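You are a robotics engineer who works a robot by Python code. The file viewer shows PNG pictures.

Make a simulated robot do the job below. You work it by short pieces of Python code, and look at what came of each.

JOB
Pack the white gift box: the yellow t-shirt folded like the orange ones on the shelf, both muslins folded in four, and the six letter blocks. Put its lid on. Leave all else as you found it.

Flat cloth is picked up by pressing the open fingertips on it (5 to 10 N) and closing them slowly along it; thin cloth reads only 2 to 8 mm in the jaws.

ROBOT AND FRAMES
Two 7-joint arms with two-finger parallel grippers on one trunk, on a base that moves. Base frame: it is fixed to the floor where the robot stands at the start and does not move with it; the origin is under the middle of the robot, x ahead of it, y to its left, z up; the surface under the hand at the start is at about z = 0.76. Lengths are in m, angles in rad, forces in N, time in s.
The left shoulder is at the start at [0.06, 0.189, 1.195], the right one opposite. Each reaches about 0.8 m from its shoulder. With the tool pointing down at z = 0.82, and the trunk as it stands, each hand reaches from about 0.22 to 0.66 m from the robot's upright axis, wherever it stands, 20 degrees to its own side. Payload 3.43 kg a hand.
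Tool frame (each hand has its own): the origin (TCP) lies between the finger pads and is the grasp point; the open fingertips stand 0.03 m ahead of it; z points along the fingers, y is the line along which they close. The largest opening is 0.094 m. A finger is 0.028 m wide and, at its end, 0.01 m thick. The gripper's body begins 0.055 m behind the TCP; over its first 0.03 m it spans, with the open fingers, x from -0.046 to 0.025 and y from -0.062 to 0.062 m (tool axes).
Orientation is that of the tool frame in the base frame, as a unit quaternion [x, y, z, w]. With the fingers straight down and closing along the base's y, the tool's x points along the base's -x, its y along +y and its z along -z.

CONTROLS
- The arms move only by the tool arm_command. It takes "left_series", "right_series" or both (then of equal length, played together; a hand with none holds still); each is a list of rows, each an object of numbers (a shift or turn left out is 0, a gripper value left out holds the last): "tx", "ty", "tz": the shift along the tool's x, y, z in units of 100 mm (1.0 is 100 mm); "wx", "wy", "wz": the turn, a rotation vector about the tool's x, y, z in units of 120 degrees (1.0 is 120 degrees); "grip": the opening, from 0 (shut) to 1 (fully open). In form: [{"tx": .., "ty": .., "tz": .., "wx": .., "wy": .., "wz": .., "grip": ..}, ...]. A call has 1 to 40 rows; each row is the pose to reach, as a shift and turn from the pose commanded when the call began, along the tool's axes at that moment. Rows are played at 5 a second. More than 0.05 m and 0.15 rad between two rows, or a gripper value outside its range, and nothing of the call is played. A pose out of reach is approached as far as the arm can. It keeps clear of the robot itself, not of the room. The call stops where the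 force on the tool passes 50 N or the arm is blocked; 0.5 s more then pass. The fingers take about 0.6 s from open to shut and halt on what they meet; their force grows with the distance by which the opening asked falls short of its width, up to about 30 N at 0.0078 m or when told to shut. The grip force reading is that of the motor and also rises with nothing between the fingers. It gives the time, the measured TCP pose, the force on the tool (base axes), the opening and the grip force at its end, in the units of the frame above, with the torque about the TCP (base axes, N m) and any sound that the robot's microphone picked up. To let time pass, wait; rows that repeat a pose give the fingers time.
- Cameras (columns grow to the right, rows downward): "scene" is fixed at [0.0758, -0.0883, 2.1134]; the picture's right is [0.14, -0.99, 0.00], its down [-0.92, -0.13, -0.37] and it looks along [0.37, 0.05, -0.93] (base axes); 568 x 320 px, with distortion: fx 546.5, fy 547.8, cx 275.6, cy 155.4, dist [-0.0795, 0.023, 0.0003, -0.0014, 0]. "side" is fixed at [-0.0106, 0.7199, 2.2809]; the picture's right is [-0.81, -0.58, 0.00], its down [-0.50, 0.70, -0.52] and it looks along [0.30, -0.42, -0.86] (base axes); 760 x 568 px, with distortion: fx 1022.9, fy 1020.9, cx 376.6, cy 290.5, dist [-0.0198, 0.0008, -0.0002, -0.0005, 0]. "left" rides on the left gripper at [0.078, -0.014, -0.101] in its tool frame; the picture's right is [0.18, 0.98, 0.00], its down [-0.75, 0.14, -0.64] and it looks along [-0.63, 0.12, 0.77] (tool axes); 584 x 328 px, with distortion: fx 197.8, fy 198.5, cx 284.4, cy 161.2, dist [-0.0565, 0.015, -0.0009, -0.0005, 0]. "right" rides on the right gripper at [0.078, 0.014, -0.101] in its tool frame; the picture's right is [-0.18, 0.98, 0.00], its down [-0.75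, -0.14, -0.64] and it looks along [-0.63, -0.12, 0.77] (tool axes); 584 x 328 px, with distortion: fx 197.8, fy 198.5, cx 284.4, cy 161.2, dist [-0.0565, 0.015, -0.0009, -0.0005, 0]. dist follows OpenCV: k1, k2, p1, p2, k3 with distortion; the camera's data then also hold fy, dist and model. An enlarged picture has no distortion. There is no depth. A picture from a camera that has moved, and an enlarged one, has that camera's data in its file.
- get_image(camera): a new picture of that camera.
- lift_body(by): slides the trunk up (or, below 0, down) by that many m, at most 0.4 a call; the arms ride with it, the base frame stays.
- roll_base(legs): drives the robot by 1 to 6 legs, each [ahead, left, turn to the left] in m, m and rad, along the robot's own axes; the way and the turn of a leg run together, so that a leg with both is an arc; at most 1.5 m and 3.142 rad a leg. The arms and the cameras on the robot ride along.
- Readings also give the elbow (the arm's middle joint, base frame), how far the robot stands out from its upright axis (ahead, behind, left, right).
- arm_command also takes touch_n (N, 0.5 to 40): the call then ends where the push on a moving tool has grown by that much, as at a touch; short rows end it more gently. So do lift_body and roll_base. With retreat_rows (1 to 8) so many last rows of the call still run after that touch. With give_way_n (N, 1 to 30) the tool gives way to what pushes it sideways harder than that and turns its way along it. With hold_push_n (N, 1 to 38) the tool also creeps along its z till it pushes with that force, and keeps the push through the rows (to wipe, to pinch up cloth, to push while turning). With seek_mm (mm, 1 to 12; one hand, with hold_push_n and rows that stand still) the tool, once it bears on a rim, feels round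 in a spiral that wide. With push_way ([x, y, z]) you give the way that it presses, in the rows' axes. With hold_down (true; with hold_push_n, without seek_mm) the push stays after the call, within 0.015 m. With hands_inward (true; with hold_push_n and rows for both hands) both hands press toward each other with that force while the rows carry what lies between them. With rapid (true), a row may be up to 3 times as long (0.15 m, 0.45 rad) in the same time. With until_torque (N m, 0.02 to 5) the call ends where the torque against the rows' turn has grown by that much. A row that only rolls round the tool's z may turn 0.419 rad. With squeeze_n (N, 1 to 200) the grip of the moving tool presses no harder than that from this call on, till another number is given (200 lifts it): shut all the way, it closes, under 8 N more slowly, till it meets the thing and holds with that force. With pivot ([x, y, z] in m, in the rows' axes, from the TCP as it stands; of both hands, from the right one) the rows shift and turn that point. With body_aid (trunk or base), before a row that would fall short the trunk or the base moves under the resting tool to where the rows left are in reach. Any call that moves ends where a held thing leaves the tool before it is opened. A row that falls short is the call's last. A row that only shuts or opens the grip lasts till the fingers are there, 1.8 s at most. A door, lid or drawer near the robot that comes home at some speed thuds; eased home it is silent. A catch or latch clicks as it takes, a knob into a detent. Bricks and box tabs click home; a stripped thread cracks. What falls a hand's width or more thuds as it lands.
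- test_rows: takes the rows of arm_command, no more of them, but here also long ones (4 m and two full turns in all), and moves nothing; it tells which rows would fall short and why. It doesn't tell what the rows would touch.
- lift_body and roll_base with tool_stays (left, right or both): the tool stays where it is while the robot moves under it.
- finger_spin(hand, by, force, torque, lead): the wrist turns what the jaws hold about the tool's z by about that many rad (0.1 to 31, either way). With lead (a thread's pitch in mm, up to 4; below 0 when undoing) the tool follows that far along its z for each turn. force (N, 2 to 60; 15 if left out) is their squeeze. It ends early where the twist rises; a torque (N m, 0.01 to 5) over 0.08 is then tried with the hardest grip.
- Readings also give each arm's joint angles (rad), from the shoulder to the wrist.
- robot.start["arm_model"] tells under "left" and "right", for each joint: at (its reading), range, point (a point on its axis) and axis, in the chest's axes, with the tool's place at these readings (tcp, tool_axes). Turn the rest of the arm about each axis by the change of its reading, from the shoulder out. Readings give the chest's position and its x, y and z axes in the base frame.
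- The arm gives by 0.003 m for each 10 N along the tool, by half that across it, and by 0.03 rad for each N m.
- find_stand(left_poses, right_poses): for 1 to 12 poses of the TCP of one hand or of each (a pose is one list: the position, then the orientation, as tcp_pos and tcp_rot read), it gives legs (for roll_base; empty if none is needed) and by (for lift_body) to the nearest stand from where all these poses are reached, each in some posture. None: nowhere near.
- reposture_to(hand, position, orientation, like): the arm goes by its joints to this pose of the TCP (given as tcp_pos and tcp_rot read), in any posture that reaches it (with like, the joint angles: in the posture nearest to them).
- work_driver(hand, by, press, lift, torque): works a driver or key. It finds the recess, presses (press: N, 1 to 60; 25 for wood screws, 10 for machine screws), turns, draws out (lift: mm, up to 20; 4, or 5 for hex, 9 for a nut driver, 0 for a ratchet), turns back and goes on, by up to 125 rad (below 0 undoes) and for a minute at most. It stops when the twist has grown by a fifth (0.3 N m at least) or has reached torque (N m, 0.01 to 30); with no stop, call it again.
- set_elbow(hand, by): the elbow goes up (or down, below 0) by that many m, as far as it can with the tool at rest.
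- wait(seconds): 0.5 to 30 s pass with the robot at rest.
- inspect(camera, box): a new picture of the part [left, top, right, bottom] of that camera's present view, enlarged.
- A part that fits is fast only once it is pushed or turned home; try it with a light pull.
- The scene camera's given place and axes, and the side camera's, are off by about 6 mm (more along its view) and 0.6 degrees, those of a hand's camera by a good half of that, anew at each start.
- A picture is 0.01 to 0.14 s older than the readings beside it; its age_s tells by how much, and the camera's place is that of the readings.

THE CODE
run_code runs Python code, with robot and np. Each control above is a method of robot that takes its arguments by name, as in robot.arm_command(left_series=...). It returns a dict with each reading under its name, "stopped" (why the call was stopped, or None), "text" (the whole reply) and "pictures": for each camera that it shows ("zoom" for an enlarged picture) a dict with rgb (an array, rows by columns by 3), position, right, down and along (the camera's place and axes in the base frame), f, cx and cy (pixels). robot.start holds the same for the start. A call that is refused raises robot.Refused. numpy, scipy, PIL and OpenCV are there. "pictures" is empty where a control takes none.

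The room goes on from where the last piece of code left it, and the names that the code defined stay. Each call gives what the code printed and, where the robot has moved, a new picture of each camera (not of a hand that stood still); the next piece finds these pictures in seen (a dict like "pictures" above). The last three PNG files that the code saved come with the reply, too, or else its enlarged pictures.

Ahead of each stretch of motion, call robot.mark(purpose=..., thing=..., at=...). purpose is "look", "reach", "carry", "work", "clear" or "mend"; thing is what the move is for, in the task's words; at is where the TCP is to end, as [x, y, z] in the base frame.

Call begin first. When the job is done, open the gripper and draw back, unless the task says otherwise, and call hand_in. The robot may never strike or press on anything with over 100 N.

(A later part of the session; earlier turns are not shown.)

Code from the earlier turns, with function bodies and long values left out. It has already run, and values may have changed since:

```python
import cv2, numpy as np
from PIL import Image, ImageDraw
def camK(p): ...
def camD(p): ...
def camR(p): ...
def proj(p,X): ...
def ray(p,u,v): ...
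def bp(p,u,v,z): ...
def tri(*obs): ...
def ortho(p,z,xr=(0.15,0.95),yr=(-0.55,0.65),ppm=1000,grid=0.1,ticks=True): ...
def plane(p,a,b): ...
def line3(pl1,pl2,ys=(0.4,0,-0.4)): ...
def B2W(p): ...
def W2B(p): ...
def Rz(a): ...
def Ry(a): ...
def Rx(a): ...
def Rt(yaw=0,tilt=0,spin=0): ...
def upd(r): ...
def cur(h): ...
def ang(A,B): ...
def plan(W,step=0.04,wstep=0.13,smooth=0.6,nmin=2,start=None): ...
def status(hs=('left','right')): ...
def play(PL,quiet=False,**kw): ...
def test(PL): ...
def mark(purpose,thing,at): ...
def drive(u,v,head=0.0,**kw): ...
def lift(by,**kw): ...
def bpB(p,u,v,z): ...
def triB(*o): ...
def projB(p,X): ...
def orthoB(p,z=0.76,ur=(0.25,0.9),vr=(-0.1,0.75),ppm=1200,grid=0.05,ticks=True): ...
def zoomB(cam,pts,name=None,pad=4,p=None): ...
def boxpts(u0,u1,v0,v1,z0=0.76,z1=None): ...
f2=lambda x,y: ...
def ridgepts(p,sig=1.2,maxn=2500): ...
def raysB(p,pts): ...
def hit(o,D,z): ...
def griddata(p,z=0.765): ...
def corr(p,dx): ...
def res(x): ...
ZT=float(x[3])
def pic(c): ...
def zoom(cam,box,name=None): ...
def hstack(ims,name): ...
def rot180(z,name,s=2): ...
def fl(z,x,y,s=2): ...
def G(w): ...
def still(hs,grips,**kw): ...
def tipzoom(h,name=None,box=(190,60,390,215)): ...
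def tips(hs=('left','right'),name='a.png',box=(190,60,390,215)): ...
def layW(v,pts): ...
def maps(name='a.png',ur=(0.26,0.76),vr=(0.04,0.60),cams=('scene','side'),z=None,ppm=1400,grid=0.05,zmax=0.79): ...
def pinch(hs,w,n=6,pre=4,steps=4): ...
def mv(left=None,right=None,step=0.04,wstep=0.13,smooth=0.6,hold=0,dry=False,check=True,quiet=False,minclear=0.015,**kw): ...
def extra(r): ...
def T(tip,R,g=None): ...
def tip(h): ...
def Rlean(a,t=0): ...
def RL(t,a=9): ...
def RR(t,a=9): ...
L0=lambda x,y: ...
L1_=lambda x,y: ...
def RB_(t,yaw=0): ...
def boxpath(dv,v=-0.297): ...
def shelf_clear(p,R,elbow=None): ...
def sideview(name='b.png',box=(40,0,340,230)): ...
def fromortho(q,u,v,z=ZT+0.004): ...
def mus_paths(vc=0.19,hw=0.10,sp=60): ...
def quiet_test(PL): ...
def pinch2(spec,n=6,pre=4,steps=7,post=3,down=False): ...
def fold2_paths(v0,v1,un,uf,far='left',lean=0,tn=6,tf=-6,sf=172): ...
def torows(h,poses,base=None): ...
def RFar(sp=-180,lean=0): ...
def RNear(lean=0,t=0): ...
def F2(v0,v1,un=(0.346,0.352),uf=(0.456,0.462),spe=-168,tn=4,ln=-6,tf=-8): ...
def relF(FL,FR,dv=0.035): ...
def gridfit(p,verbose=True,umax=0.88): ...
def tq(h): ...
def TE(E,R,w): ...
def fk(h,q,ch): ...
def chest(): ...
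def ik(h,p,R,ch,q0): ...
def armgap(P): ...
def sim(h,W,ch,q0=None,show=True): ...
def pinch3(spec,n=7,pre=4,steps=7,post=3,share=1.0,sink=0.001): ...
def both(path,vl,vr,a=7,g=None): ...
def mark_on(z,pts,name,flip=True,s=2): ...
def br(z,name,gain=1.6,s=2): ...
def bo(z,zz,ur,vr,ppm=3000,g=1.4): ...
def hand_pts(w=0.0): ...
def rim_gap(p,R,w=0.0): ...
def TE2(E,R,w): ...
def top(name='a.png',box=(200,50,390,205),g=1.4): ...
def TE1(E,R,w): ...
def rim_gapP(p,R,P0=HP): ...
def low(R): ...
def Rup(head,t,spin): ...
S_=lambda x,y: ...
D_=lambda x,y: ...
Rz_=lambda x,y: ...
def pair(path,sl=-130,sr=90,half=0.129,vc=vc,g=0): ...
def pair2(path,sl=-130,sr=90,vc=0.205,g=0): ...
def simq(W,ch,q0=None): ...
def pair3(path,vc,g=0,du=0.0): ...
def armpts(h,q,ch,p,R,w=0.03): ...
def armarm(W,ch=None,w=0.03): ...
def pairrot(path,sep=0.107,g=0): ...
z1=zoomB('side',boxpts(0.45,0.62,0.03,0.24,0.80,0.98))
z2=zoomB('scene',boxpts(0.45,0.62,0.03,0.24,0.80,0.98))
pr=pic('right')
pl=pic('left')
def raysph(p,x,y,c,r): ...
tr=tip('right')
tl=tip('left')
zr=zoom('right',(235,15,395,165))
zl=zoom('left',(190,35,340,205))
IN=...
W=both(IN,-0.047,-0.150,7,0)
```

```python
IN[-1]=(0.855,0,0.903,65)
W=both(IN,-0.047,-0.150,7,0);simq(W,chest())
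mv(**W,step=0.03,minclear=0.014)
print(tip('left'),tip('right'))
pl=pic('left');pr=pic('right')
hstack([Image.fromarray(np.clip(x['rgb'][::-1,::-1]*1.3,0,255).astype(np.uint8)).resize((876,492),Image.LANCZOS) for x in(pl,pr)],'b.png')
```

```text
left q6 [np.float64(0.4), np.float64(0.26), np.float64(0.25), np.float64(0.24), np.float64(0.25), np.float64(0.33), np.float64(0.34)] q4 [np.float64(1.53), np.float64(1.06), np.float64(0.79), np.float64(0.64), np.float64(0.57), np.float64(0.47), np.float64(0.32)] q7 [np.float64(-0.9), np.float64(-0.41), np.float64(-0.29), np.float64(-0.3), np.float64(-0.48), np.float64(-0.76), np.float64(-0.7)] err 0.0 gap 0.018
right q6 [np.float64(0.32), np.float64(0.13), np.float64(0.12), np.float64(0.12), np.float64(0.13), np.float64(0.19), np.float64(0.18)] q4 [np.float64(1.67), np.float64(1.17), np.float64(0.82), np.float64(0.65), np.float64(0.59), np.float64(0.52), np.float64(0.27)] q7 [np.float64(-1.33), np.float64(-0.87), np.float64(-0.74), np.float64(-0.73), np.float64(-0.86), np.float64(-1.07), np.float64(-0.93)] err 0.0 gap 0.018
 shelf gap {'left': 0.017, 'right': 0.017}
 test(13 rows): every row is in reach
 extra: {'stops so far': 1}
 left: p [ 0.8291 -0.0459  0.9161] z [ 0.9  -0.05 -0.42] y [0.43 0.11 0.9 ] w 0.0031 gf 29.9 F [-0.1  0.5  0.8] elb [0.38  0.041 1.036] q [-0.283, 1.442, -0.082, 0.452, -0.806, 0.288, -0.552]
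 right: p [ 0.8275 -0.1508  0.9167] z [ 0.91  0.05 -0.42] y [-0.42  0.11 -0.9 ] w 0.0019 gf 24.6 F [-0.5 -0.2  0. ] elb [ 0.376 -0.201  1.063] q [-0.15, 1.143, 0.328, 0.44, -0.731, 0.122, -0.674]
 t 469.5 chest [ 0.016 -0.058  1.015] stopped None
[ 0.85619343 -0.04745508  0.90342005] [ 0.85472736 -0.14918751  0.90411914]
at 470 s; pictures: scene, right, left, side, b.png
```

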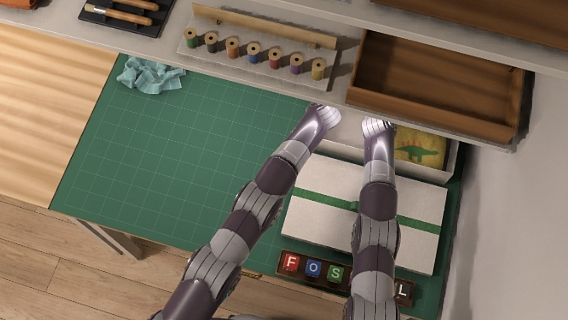

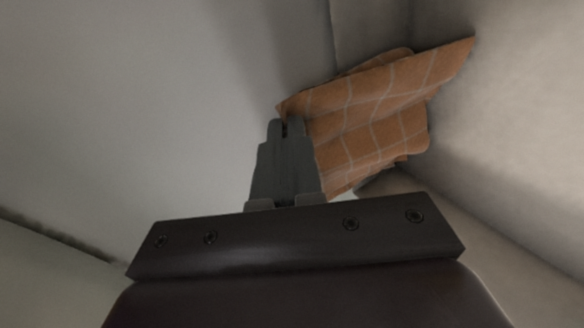

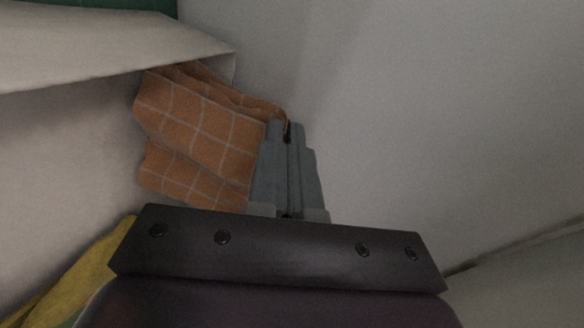

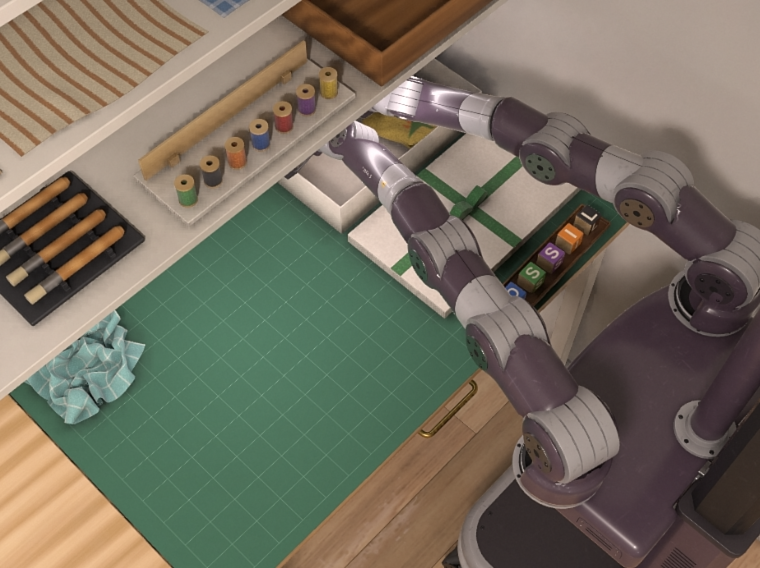

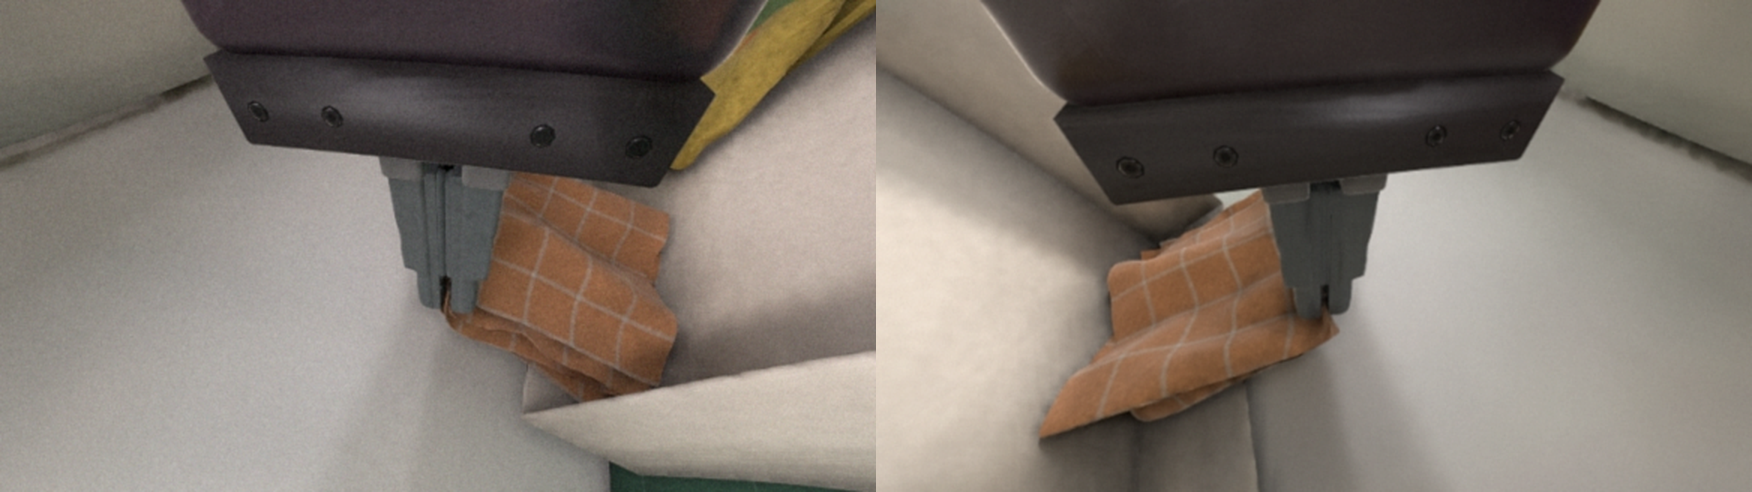

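```python
tr=tip('right');tl=tip('left')
for r_ in(0.12,0.135,0.15):
    print(r_,'near leg',raysph(pr,475,37,tr,r_),'far leg',raysph(pr,408,48,tr,r_))
print('floor',bpB(pr,475,37,0.768).round(3),bpB(pr,428,150,0.768).round(3),bpB(pl,133,110,0.768).round(3),bpB(pl,137,185,0.768).round(3),bpB(pl,146,72,0.768).round(3))
print(triB((pr,428,150),(pl,133,110)))
```

```text
0.12 near leg [ 0.797 -0.182  0.804] far leg [ 0.852 -0.165  0.785]
0.135 near leg [ 0.81  -0.173  0.779] far leg [ 0.864 -0.158  0.77 ]
0.15 near leg [ 0.82  -0.166  0.759] far leg [ 0.876 -0.152  0.756]
floor [ 0.815 -0.169  0.768] [ 0.828 -0.057  0.768] [ 0.834 -0.087  0.768] [ 0.818 -0.183  0.768] [ 0.852 -0.055  0.768]
(array([ 0.821 , -0.0735,  0.7852]), [0.0024, 0.0024])
at 470 s; pictures: none, as the robot has not moved
```

```python
LY1=[(0.856,0,0.887,64),(0.835,0,0.881,60),(0.805,0,0.875,55),(0.78,0,0.862,48)]
W=both(LY1,-0.047,-0.150,7,0);simq(W,chest());print([rim_gap(*w[:2]) for w in W['left']],[rim_gap(*w[:2]) for w in W['right']])
mv(**W,step=0.025,minclear=0.014,smooth=0.3)
print(tip('left'),tip('right'))
def two(name='b.png',g=1.3):
    global pl,pr
    pl=pic('left');pr=pic('right')
    hstack([Image.fromarray(np.clip(x['rgb'][::-1,::-1]*g,0,255).astype(np.uint8)).resize((876,492),Image.LANCZOS) for x in(pl,pr)],name)
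two()
```

```text
left q6 [np.float64(0.35), np.float64(0.27), np.float64(0.24), np.float64(0.28)] q4 [np.float64(0.35), np.float64(0.48), np.float64(0.65), np.float64(0.8)] q7 [np.float64(-0.74), np.float64(-0.57), np.float64(-0.55), np.float64(-0.8)] err 0.0003 gap 0.035
right q6 [np.float64(0.12), np.float64(0.11), np.float64(0.09), np.float64(0.16)] q4 [np.float64(0.46), np.float64(0.61), np.float64(0.82), np.float64(0.96)] q7 [np.float64(-0.71), np.float64(-0.72), np.float64(-0.77), np.float64(-1.21)] err 0.0 gap 0.034
[0.0241, 0.0247, 0.027, 0.0234] [0.0374, 0.0492, 0.0446, 0.0302]
 shelf gap {'left': 0.035, 'right': 0.035}
 test(5 rows): every row is in reach
 extra: {'stops so far': 1}
 left: p [ 0.7561 -0.044   0.8816] z [ 0.75 -0.08 -0.66] y [0.66 0.09 0.74] w 0.0031 gf 30.2 F [-0.2  0.5  0.7] elb [0.359 0.045 1.125] q [-0.291, 1.072, 0.079, 0.944, -0.607, 0.246, -0.696]
 right: p [ 0.7569 -0.1519  0.8815] z [ 0.74  0.07 -0.67] y [-0.67  0.09 -0.74] w 0.0019 gf 23.8 F [-0.3 -0.1  0.1] elb [ 0.362 -0.203  1.144] q [-0.15, 1.026, 0.047, 1.096, -0.272, 0.133, -1.108]
 t 471.7 chest [ 0.016 -0.058  1.015] stopped None
[ 0.77848755 -0.04640263  0.86179522] [ 0.77917326 -0.14969976  0.86151451]
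at 472 s; pictures: scene, right, left, side, b.png
```

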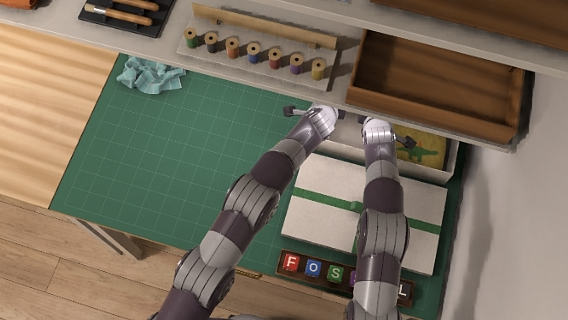

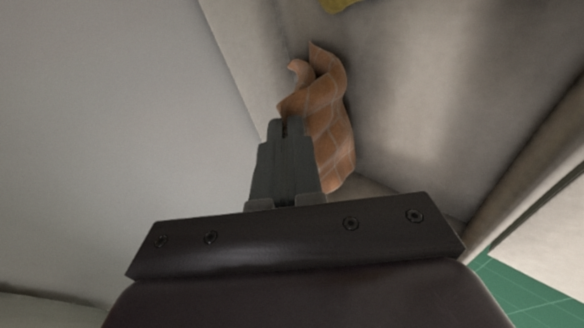

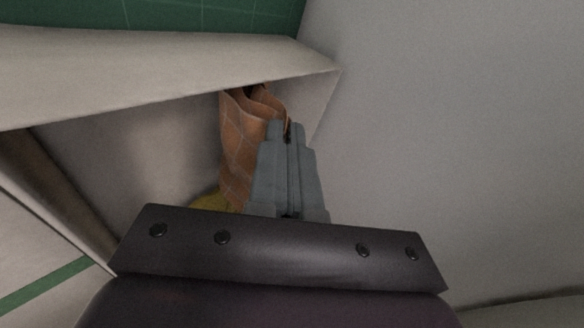

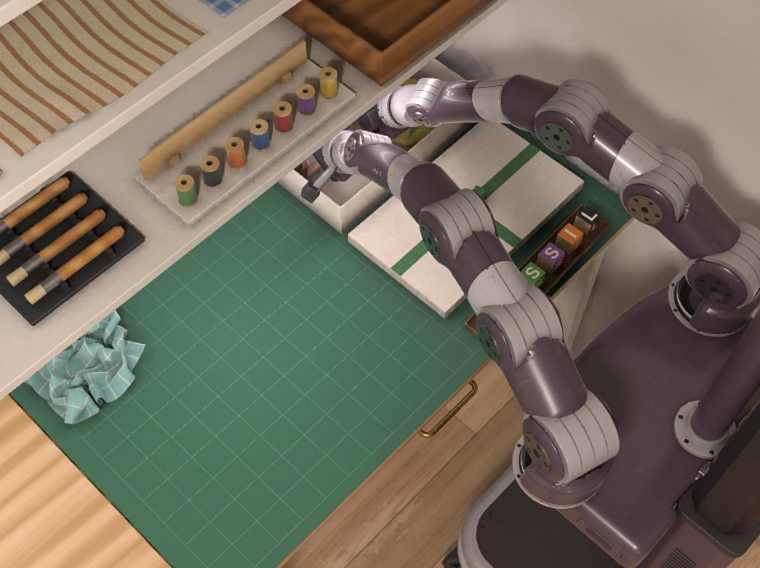

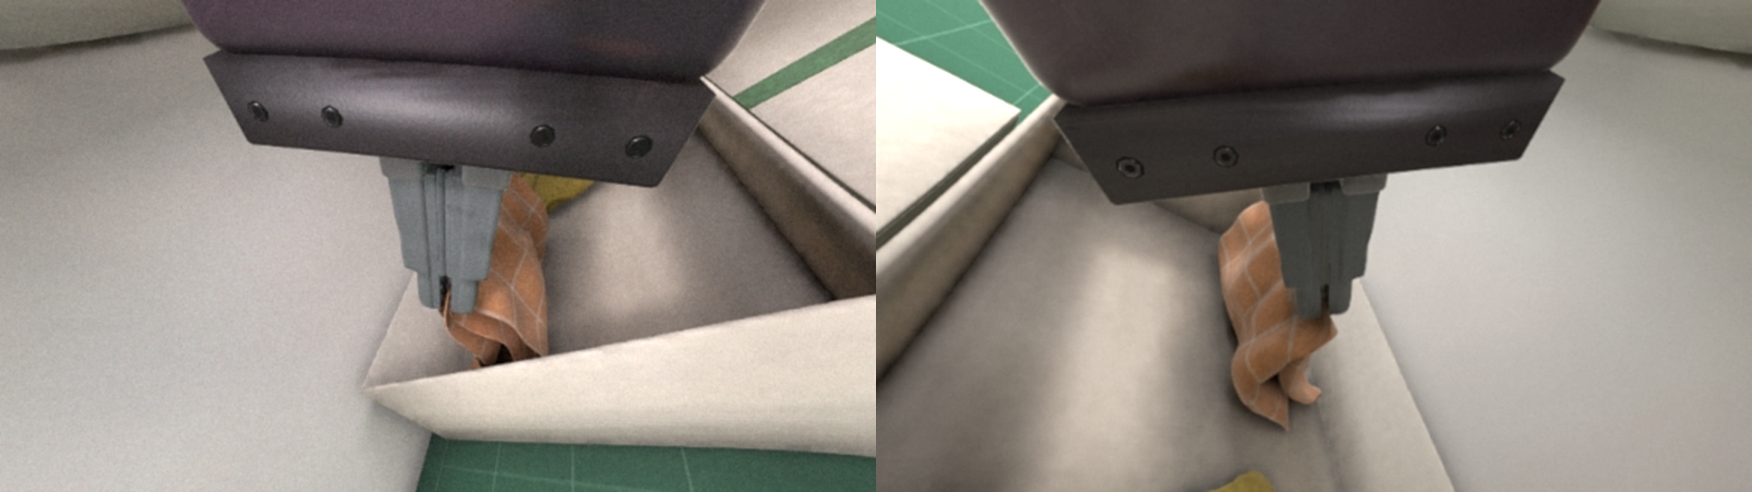

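```python
print(bpB(pr,310,41,0.768).round(3),bpB(pr,288,68,0.77).round(3))
LY2=[(0.755,0,0.836,37),(0.73,0,0.81,25),(0.706,0,0.7955,18)]
W=both(LY2,-0.047,-0.150,7,0);simq(W,chest());print([rim_gap(*w[:2]) for w in W['left']],[rim_gap(*w[:2]) for w in W['right']])
mv(**W,step=0.02,minclear=0.014,smooth=0.3)
print(tip('left'),tip('right'))
two()
```

```text
[ 0.83  -0.179  0.768] [ 0.873 -0.149  0.77 ]
left q6 [np.float64(0.46), np.float64(0.75), np.float64(0.87)] q4 [np.float64(0.88), np.float64(0.74), np.float64(0.71)] q7 [np.float64(-1.13), np.float64(-1.27), np.float64(-1.31)] err 0.0 gap 0.023
right q6 [np.float64(0.36), np.float64(0.65), np.float64(0.78)] q4 [np.float64(1.03), np.float64(0.91), np.float64(0.89)] q7 [np.float64(-1.43), np.float64(-1.48), np.float64(-1.49)] err 0.0 gap 0.021
[0.0183, 0.0165, 0.011] [0.0183, 0.0168, 0.011]
 shelf gap {'left': 0.027, 'right': 0.027}
 test(6 rows): every row is in reach
 extra: {'stops so far': 1}
 left: p [ 0.6968 -0.0434  0.824 ] z [ 0.31 -0.12 -0.94] y [0.95 0.04 0.31] w 0.0031 gf 30.1 F [0.  0.4 0.7] elb [0.375 0.05  1.088] q [-0.264, 1.292, -0.11, 0.771, 0.042, 0.85, -1.309]
 right: p [ 0.697  -0.1533  0.8232] z [ 0.31  0.12 -0.94] y [-0.95  0.03 -0.31] w 0.0019 gf 25.0 F [-0.4 -0.5 -0.1] elb [ 0.376 -0.21   1.112] q [-0.124, 1.194, -0.075, 0.93, 0.12, 0.764, -1.51]
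 t 473.9 chest [ 0.016 -0.058  1.015] stopped None
[ 0.70612365 -0.04694024  0.79569181] [ 0.70633242 -0.14959354  0.79492311]
at 474 s; pictures: scene, right, left, side, b.png
```

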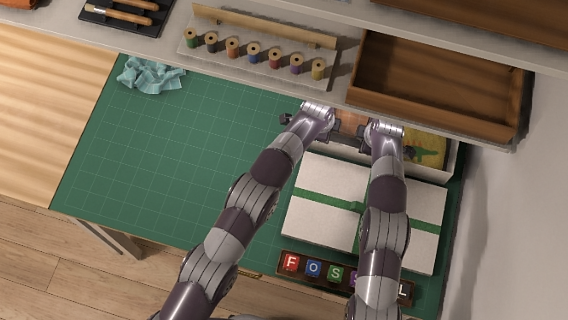

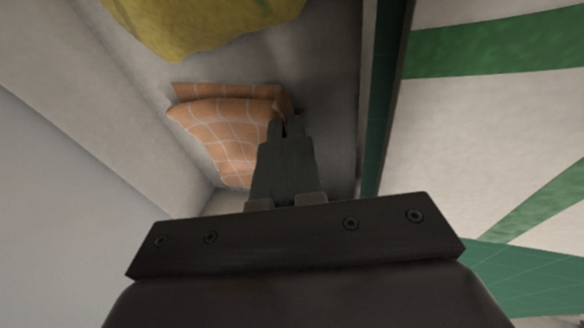

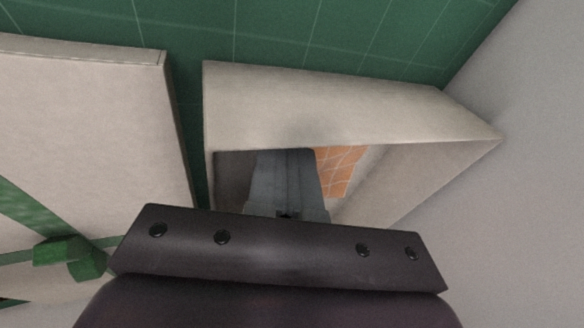

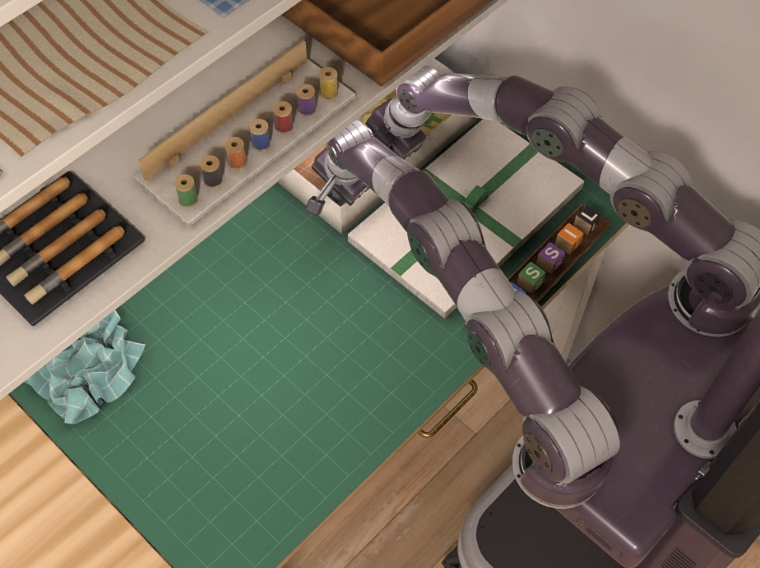

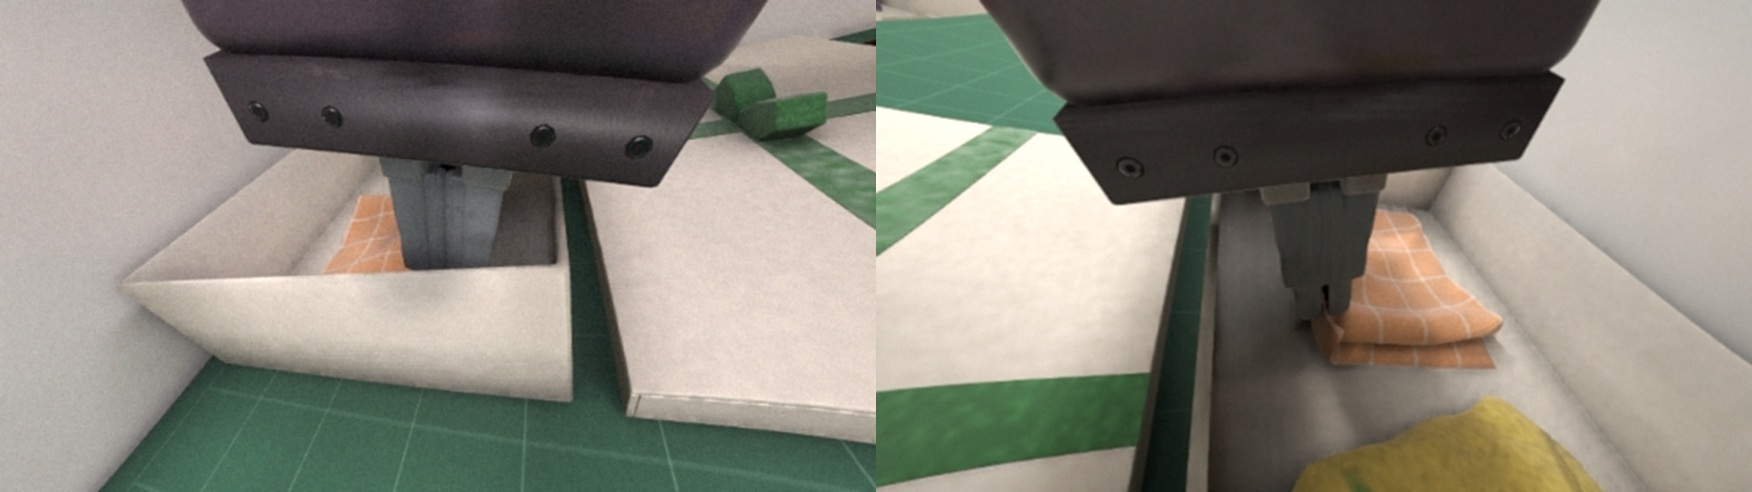

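```python
zr=zoom('right',(150,60,330,200));br(zr,'a.png',1.5)
REL=[(0.708,0,0.798,19,G(0.013)),(0.702,0,0.817,25,G(0.013)),(0.696,0,0.84,32,G(0.014)),(0.678,0,0.875,40,G(0.016))]
W=both(REL,-0.047,-0.150,7,0);simq(W,chest());print([rim_gap(*w[:2],0.013) for w in W['left']],[rim_gap(*w[:2],0.013) for w in W['right']])
PL=plan(W,0.012,0.13,0.3)
# let the jaws open before the hands rise
first={h:[(cur(h)[0]*0.5+W[h][0][0]*0.5,W[h][0][1],G(0.013)),W[h][0]] for h in W}
PL2=plan({h:W[h][1:] for h in W},0.018,0.13,0.3,start={h:W[h][0] for h in W})
PL={h:first[h]+PL2[h] for h in W}
print({h:round(min(shelf_clear(p,R) for p,R,g in PL[h]),3) for h in PL},{h:min(rim_gap(p,R,0.014) for p,R,g in PL[h]) for h in PL})
mark('clear','peach muslin',(0.66,-0.099,0.898))
if test(PL): play(PL)
two()
```

```text
left q6 [np.float64(0.84), np.float64(0.6), np.float64(0.38), np.float64(0.22)] q4 [np.float64(0.76), np.float64(1.02), np.float64(1.2), np.float64(1.25)] q7 [np.float64(-1.31), np.float64(-1.25), np.float64(-1.11), np.float64(-0.67)] err 0.0 gap 0.026
right q6 [np.float64(0.75), np.float64(0.53), np.float64(0.32), np.float64(0.09)] q4 [np.float64(0.93), np.float64(1.14), np.float64(1.32), np.float64(1.49)] q7 [np.float64(-1.49), np.float64(-1.49), np.float64(-1.46), np.float64(-1.22)] err 0.0 gap 0.023
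[0.0062, 0.0045, 0.0078, 0.0192] [0.0062, 0.0045, 0.0078, 0.0192]
{'left': 0.027, 'right': 0.027} {'left': 0.0042, 'right': 0.0042}
 test(8 rows): every row is in reach
 extra: {'stops so far': 1}
 left: p [ 0.6586 -0.0435  0.8971] z [ 0.64 -0.09 -0.76] y [0.77 0.08 0.64] w 0.0163 gf 0.0 F [-0.2  0.4  0.6] elb [0.309 0.049 1.205] q [-0.33, 0.702, 0.22, 1.361, -0.653, 0.202, -0.597]
 right: p [ 0.659  -0.1531  0.8981] z [ 0.64  0.09 -0.76] y [-0.77  0.08 -0.64] w 0.0158 gf 0.0 F [-0.6 -0.3 -0.1] elb [ 0.31  -0.207  1.22 ] q [-0.168, 0.682, 0.148, 1.517, -0.218, 0.087, -1.15]
 t 476.0 chest [ 0.015 -0.058  1.015] stopped None
at 476 s; pictures: scene, right, left, side, a.png, b.png
```

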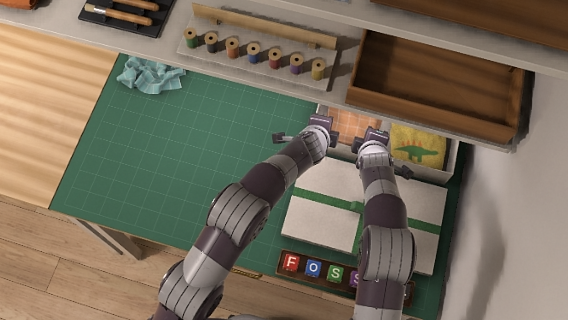

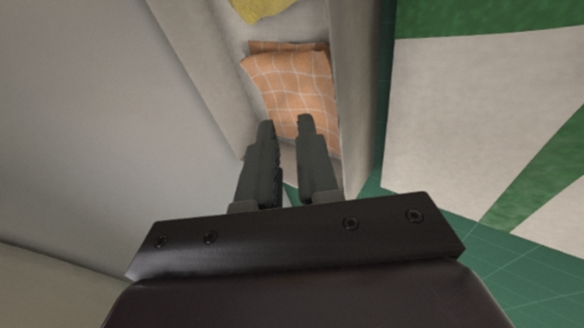

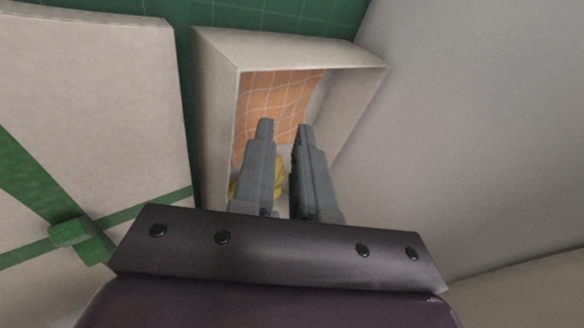

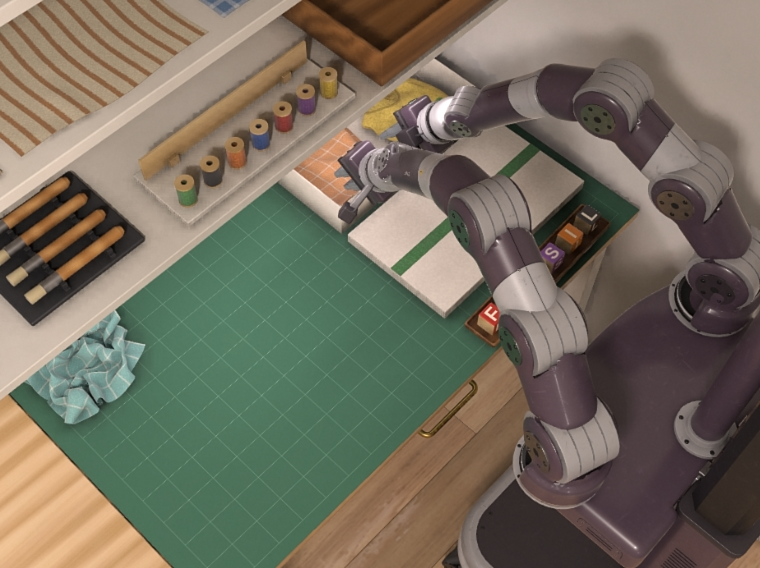

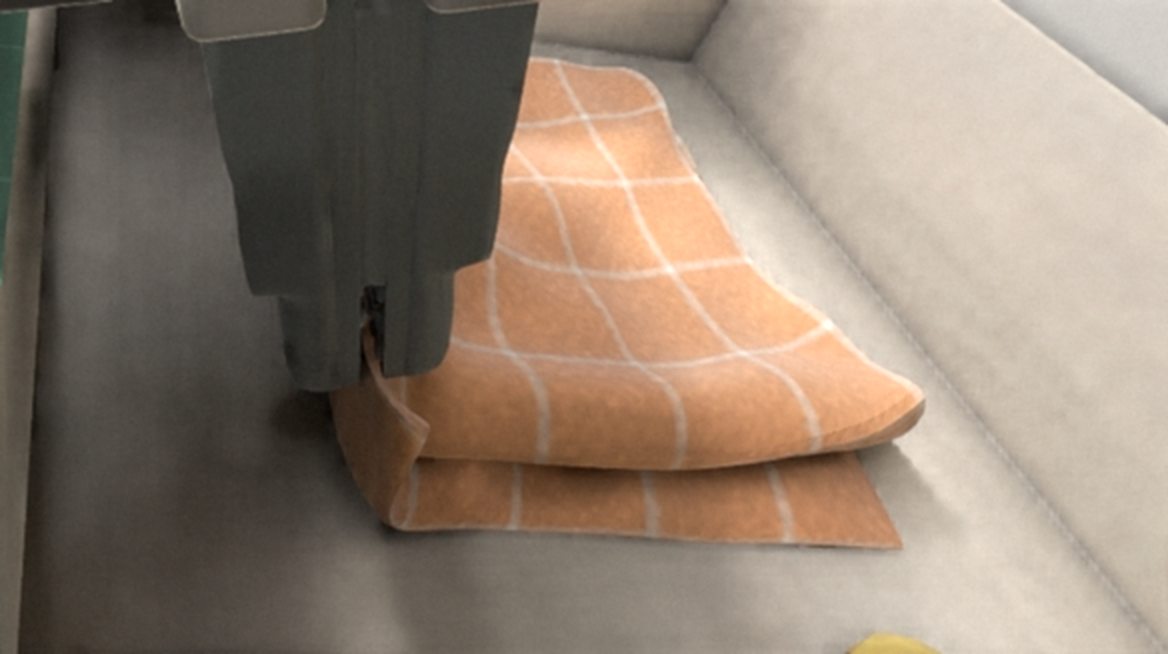

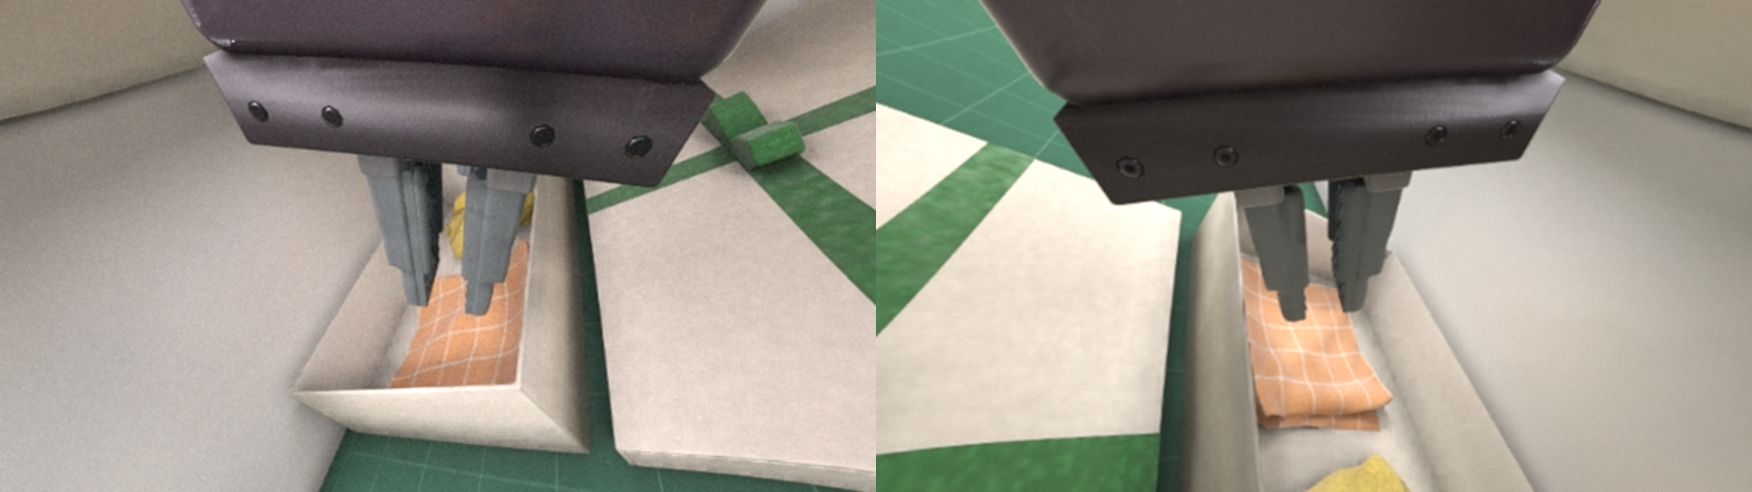

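```python
zr=zoom('right',(225,25,365,165));br(zr,'a.png',1.4)
z1=zoomB('side',boxpts(0.66,0.86,-0.20,-0.01,0.77,0.80));z2=zoomB('scene',boxpts(0.66,0.86,-0.20,-0.01,0.77,0.80))
hstack([Image.fromarray(z1['rgb']),Image.fromarray(z2['rgb']).resize((852,480))],'b.png')
z1=zoomB('side',boxpts(0.67,0.88,0.36,0.59,0.765,0.81));z2=zoomB('scene',boxpts(0.67,0.88,0.36,0.59,0.765,0.81))
hstack([orthoB(z,ZT+0.004,(0.66,0.90),(0.35,0.61),2800,0.02) for z in(z1,z2)],'c.png')
```

```text
at 476 s; pictures: a.png, b.png, c.png
```

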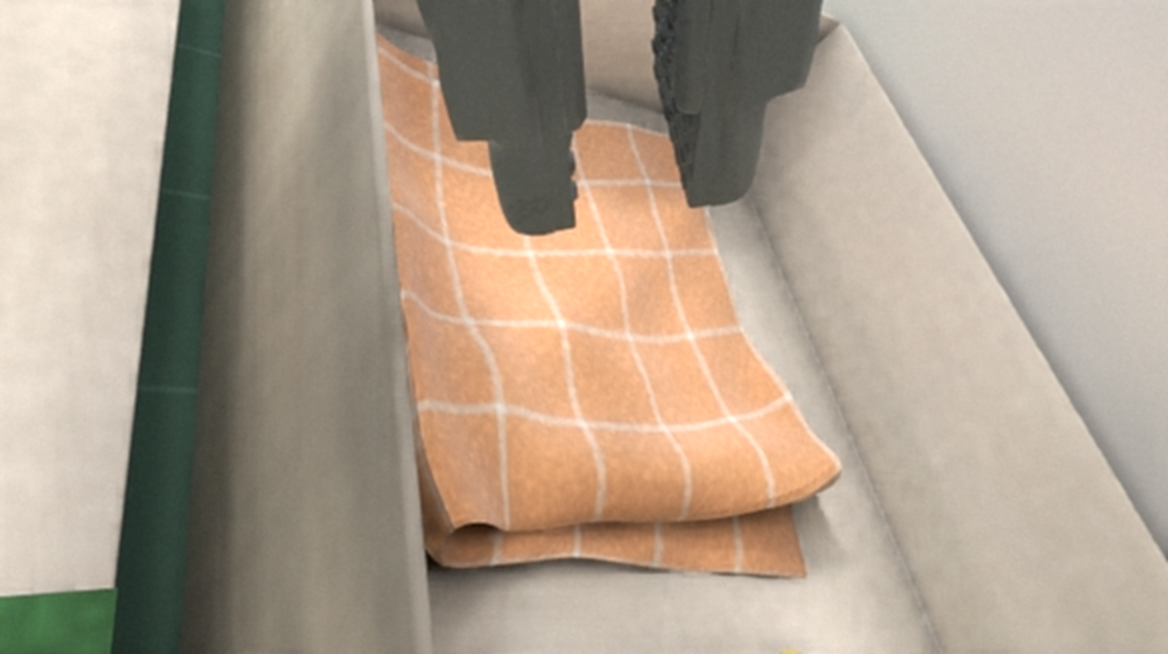

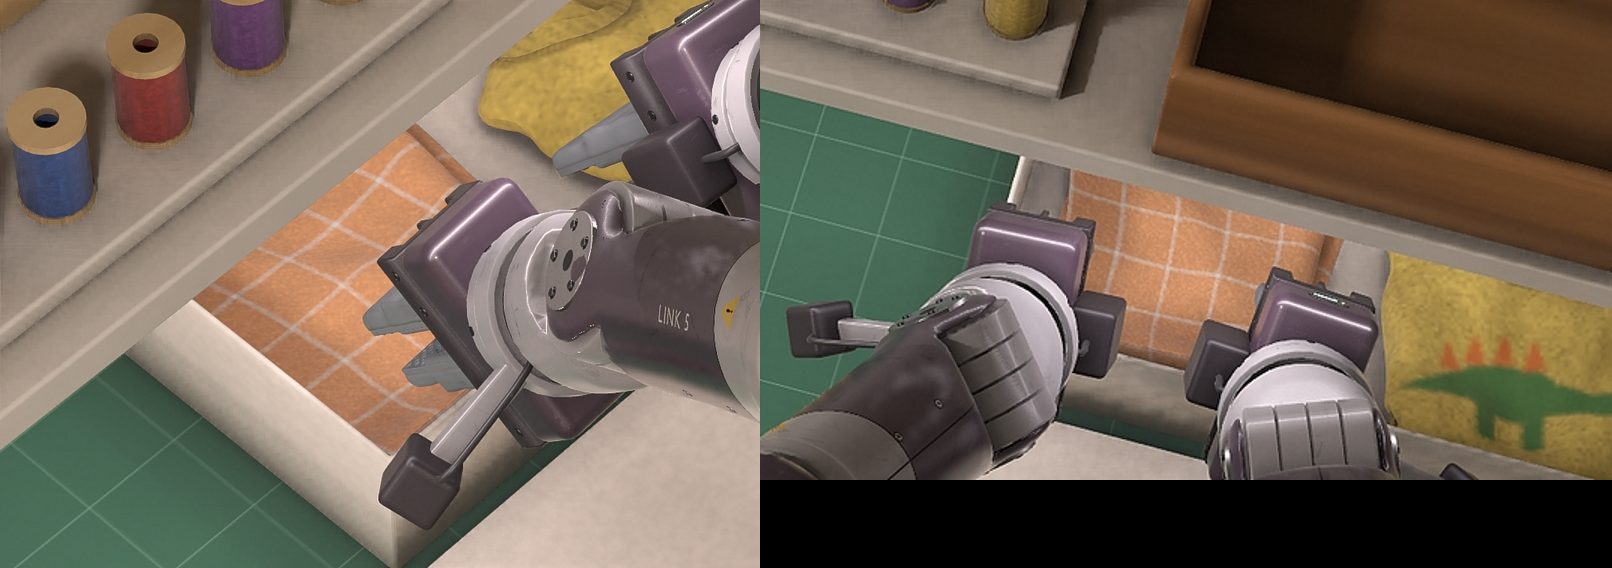

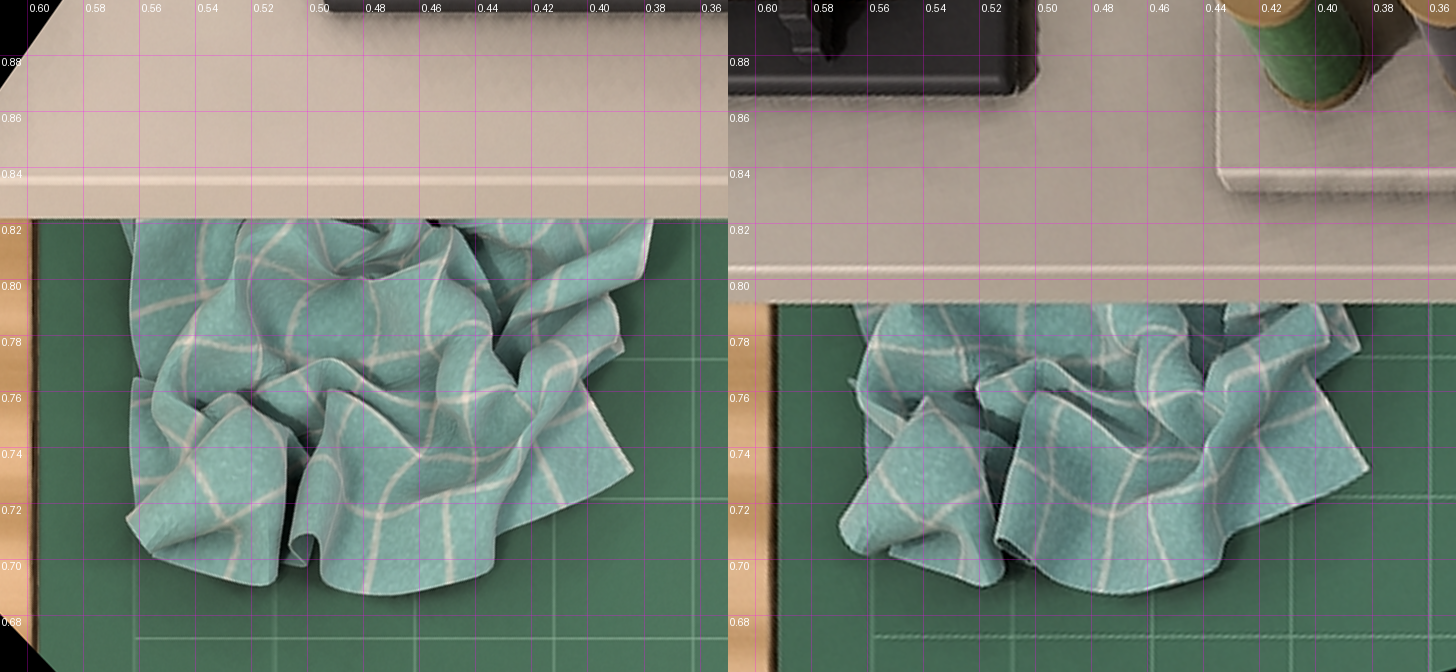

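```python
c=chest();print(c)
PRE=dict(left=[T((0.64,-0.02,0.895),Rt(0,33,-70),G(0.025)),T((0.60,0.06,0.88),Rt(0,22,-30),G(0.035)),T((0.60,0.11,0.86),Rt(0,20,0),G(0.04))],
         right=[T((0.64,-0.15,0.895),Rt(0,33,72),G(0.025)),T((0.60,-0.10,0.88),Rt(0,22,32),G(0.035)),T((0.60,-0.05,0.865),Rt(0,20,0),G(0.04))])
simq(PRE,c);print(armarm(PRE),[rim_gap(*w[:2],0.04) for w in PRE['left']],[rim_gap(*w[:2],0.04) for w in PRE['right']])
ch=(0.032,0.37,1.015,0)
PIN=dict(left=[T((0.62,0.54,0.86),Rt(0,20,0)),T((0.66,0.545,0.82),Rt(0,25,0)),T((0.705,0.548,0.77),Rt(0,25,0))],right=[T((0.62,0.38,0.865),Rt(0,20,0)),T((0.68,0.39,0.82),Rt(0,28,0)),T((0.738,0.40,0.77),Rt(0,29,0))])
q=simq(PIN,ch);print(armarm(PIN,ch))
def pair0(path,vc,g=0,sl=0,sr=0): return pair2(path,sl,sr,vc,g)
H=pair0([(0.66,0.83,27,0.09),(0.58,0.90,27,0.105),(0.50,0.98,26,0.118),(0.42,1.05,27,0.126),(0.36,1.072,28,0.128),(0.38,1.048,25,0.128),(0.43,1.018,20,0.128),(0.49,0.968,16,0.128),(0.54,0.915,16,0.128),(0.60,0.85,18,0.128),(0.65,0.812,21,0.128),(0.695,0.78,23,0.128)],0.42)
simq(H,ch,q)
```

```text
(np.float64(0.015468004478649338), np.float64(-0.05760790603249248), np.float64(1.0152999999999999), np.float64(-0.10012111204401727))
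left q6 [np.float64(0.4), np.float64(0.5), np.float64(0.49)] q4 [np.float64(1.43), np.float64(1.53), np.float64(1.52)] q7 [np.float64(-0.5), np.float64(-0.26), np.float64(0.07)] err 0.0 gap 0.032
right q6 [np.float64(0.32), np.float64(0.56), np.float64(0.65)] q4 [np.float64(1.53), np.float64(1.46), np.float64(1.34)] q7 [np.float64(-0.71), np.float64(-0.07), np.float64(0.58)] err 0.0 gap 0.033
[(0.03, 'hand', 'hand'), (0.033, 'hand', 'hand'), (0.036, 'hand', 'hand')] [0.0482, 0.0725, 0.0978] [0.0483, 0.052, 0.0452]
left q6 [np.float64(0.5), np.float64(0.35), np.float64(0.41)] q4 [np.float64(1.5), np.float64(1.4), np.float64(1.15)] q7 [np.float64(0.06), np.float64(0.06), np.float64(0.04)] err 0.0 gap 0.043
right q6 [np.float64(0.66), np.float64(0.52), np.float64(0.68)] q4 [np.float64(1.34), np.float64(1.16), np.float64(0.71)] q7 [np.float64(0.58), np.float64(0.7), np.float64(0.58)] err 0.0 gap 0.042
[(0.036, 'hand', 'hand'), (0.032, 'hand', 'hand'), (0.024, 'hand', 'hand')]
left q6 [np.float64(0.33), np.float64(0.31), np.float64(0.49), np.float64(0.71), np.float64(0.82), np.float64(0.76), np.float64(0.73), np.float64(0.67), np.float64(0.57), np.float64(0.45), np.float64(0.41), np.float64(0.43)] q4 [np.float64(1.42), np.float64(1.76), np.float64(1.99), np.float64(2.14), np.float64(2.45), np.float64(2.43), np.float64(2.28), np.float64(2.1), np.float64(1.97), np.float64(1.78), np.float64(1.59), np.float64(1.37)] q7 [np.float64(0.23), np.float64(0.2), np.float64(0.11), np.float64(0.08), np.float64(0.09), np.float64(0.07), np.float64(0.05), np.float64(0.04), np.float64(0.04), np.float64(0.04), np.float64(0.04), np.float64(0.04)] err 0.0 gap 0.047
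right q6 [np.float64(0.41), np.float64(0.39), np.float64(0.55), np.float64(0.76), np.float64(0.89), np.float64(0.82), np.float64(0.77), np.float64(0.72), np.float64(0.62), np.float64(0.51), np.float64(0.47), np.float64(0.5)] q4 [np.float64(1.37), np.float64(1.72), np.float64(1.96), np.float64(2.11), np.float64(2.26), np.float64(2.24), np.float64(2.09), np.float64(1.92), np.float64(1.79), np.float64(1.6), np.float64(1.42), np.float64(1.2)] q7 [np.float64(0.6), np.float64(0.68), np.float64(0.61), np.float64(0.64), np.float64(0.78), np.float64(0.69), np.float64(0.52), np.float64(0.41), np.float64(0.38), np.float64(0.37), np.float64(0.38), np.float64(0.35)] err 0.0 gap 0.047
at 476 s; pictures: none, as the robot has not moved
```

```python
mark('reach','teal muslin',(0.71,0.47,0.80))
mv(**PRE,step=0.035,wstep=0.145,quiet=True)
drive(0.03,0.365);status();print(tip('left'),tip('right'))
zl=zoom('left',(200,40,420,200));zr=zoom('right',(200,40,420,200))
br(zl,'a.png',1.2);br(zr,'b.png',1.2)
```

```text
shelf gap {'left': 0.034, 'right': 0.034}
 test(13 rows): every row is in reach
 extra: {'stops so far': 1}
 extra: {'stops so far': 1}
 base [0.0288 0.3762 0.    ] 0.09 None
 left: p [0.6043 0.542  0.8886] z [ 0.34 -0.   -0.94] y [-0.01  1.   -0.  ] w 0.0391 gf 0.1 F [-0.1  0.2  0.8] elb [0.309 0.553 1.239] q [-0.049, 0.555, 0.229, 1.524, -0.031, 0.483, 0.079]
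 right: p [0.6056 0.3828 0.894 ] z [ 0.34  0.   -0.94] y [-0.01  1.   -0.  ] w 0.0389 gf 0.1 F [-0.3 -0.5  0. ] elb [0.313 0.284 1.215] q [-0.415, 0.688, 0.18, 1.314, -0.23, 0.649, 0.572]
 t 482.4 chest [0.031 0.374 1.015] stopped None
[0.61450125 0.54195576 0.86040478] [0.6158611  0.38285557 0.86580332]
at 482 s; pictures: scene, right, left, side, a.png, b.png
```

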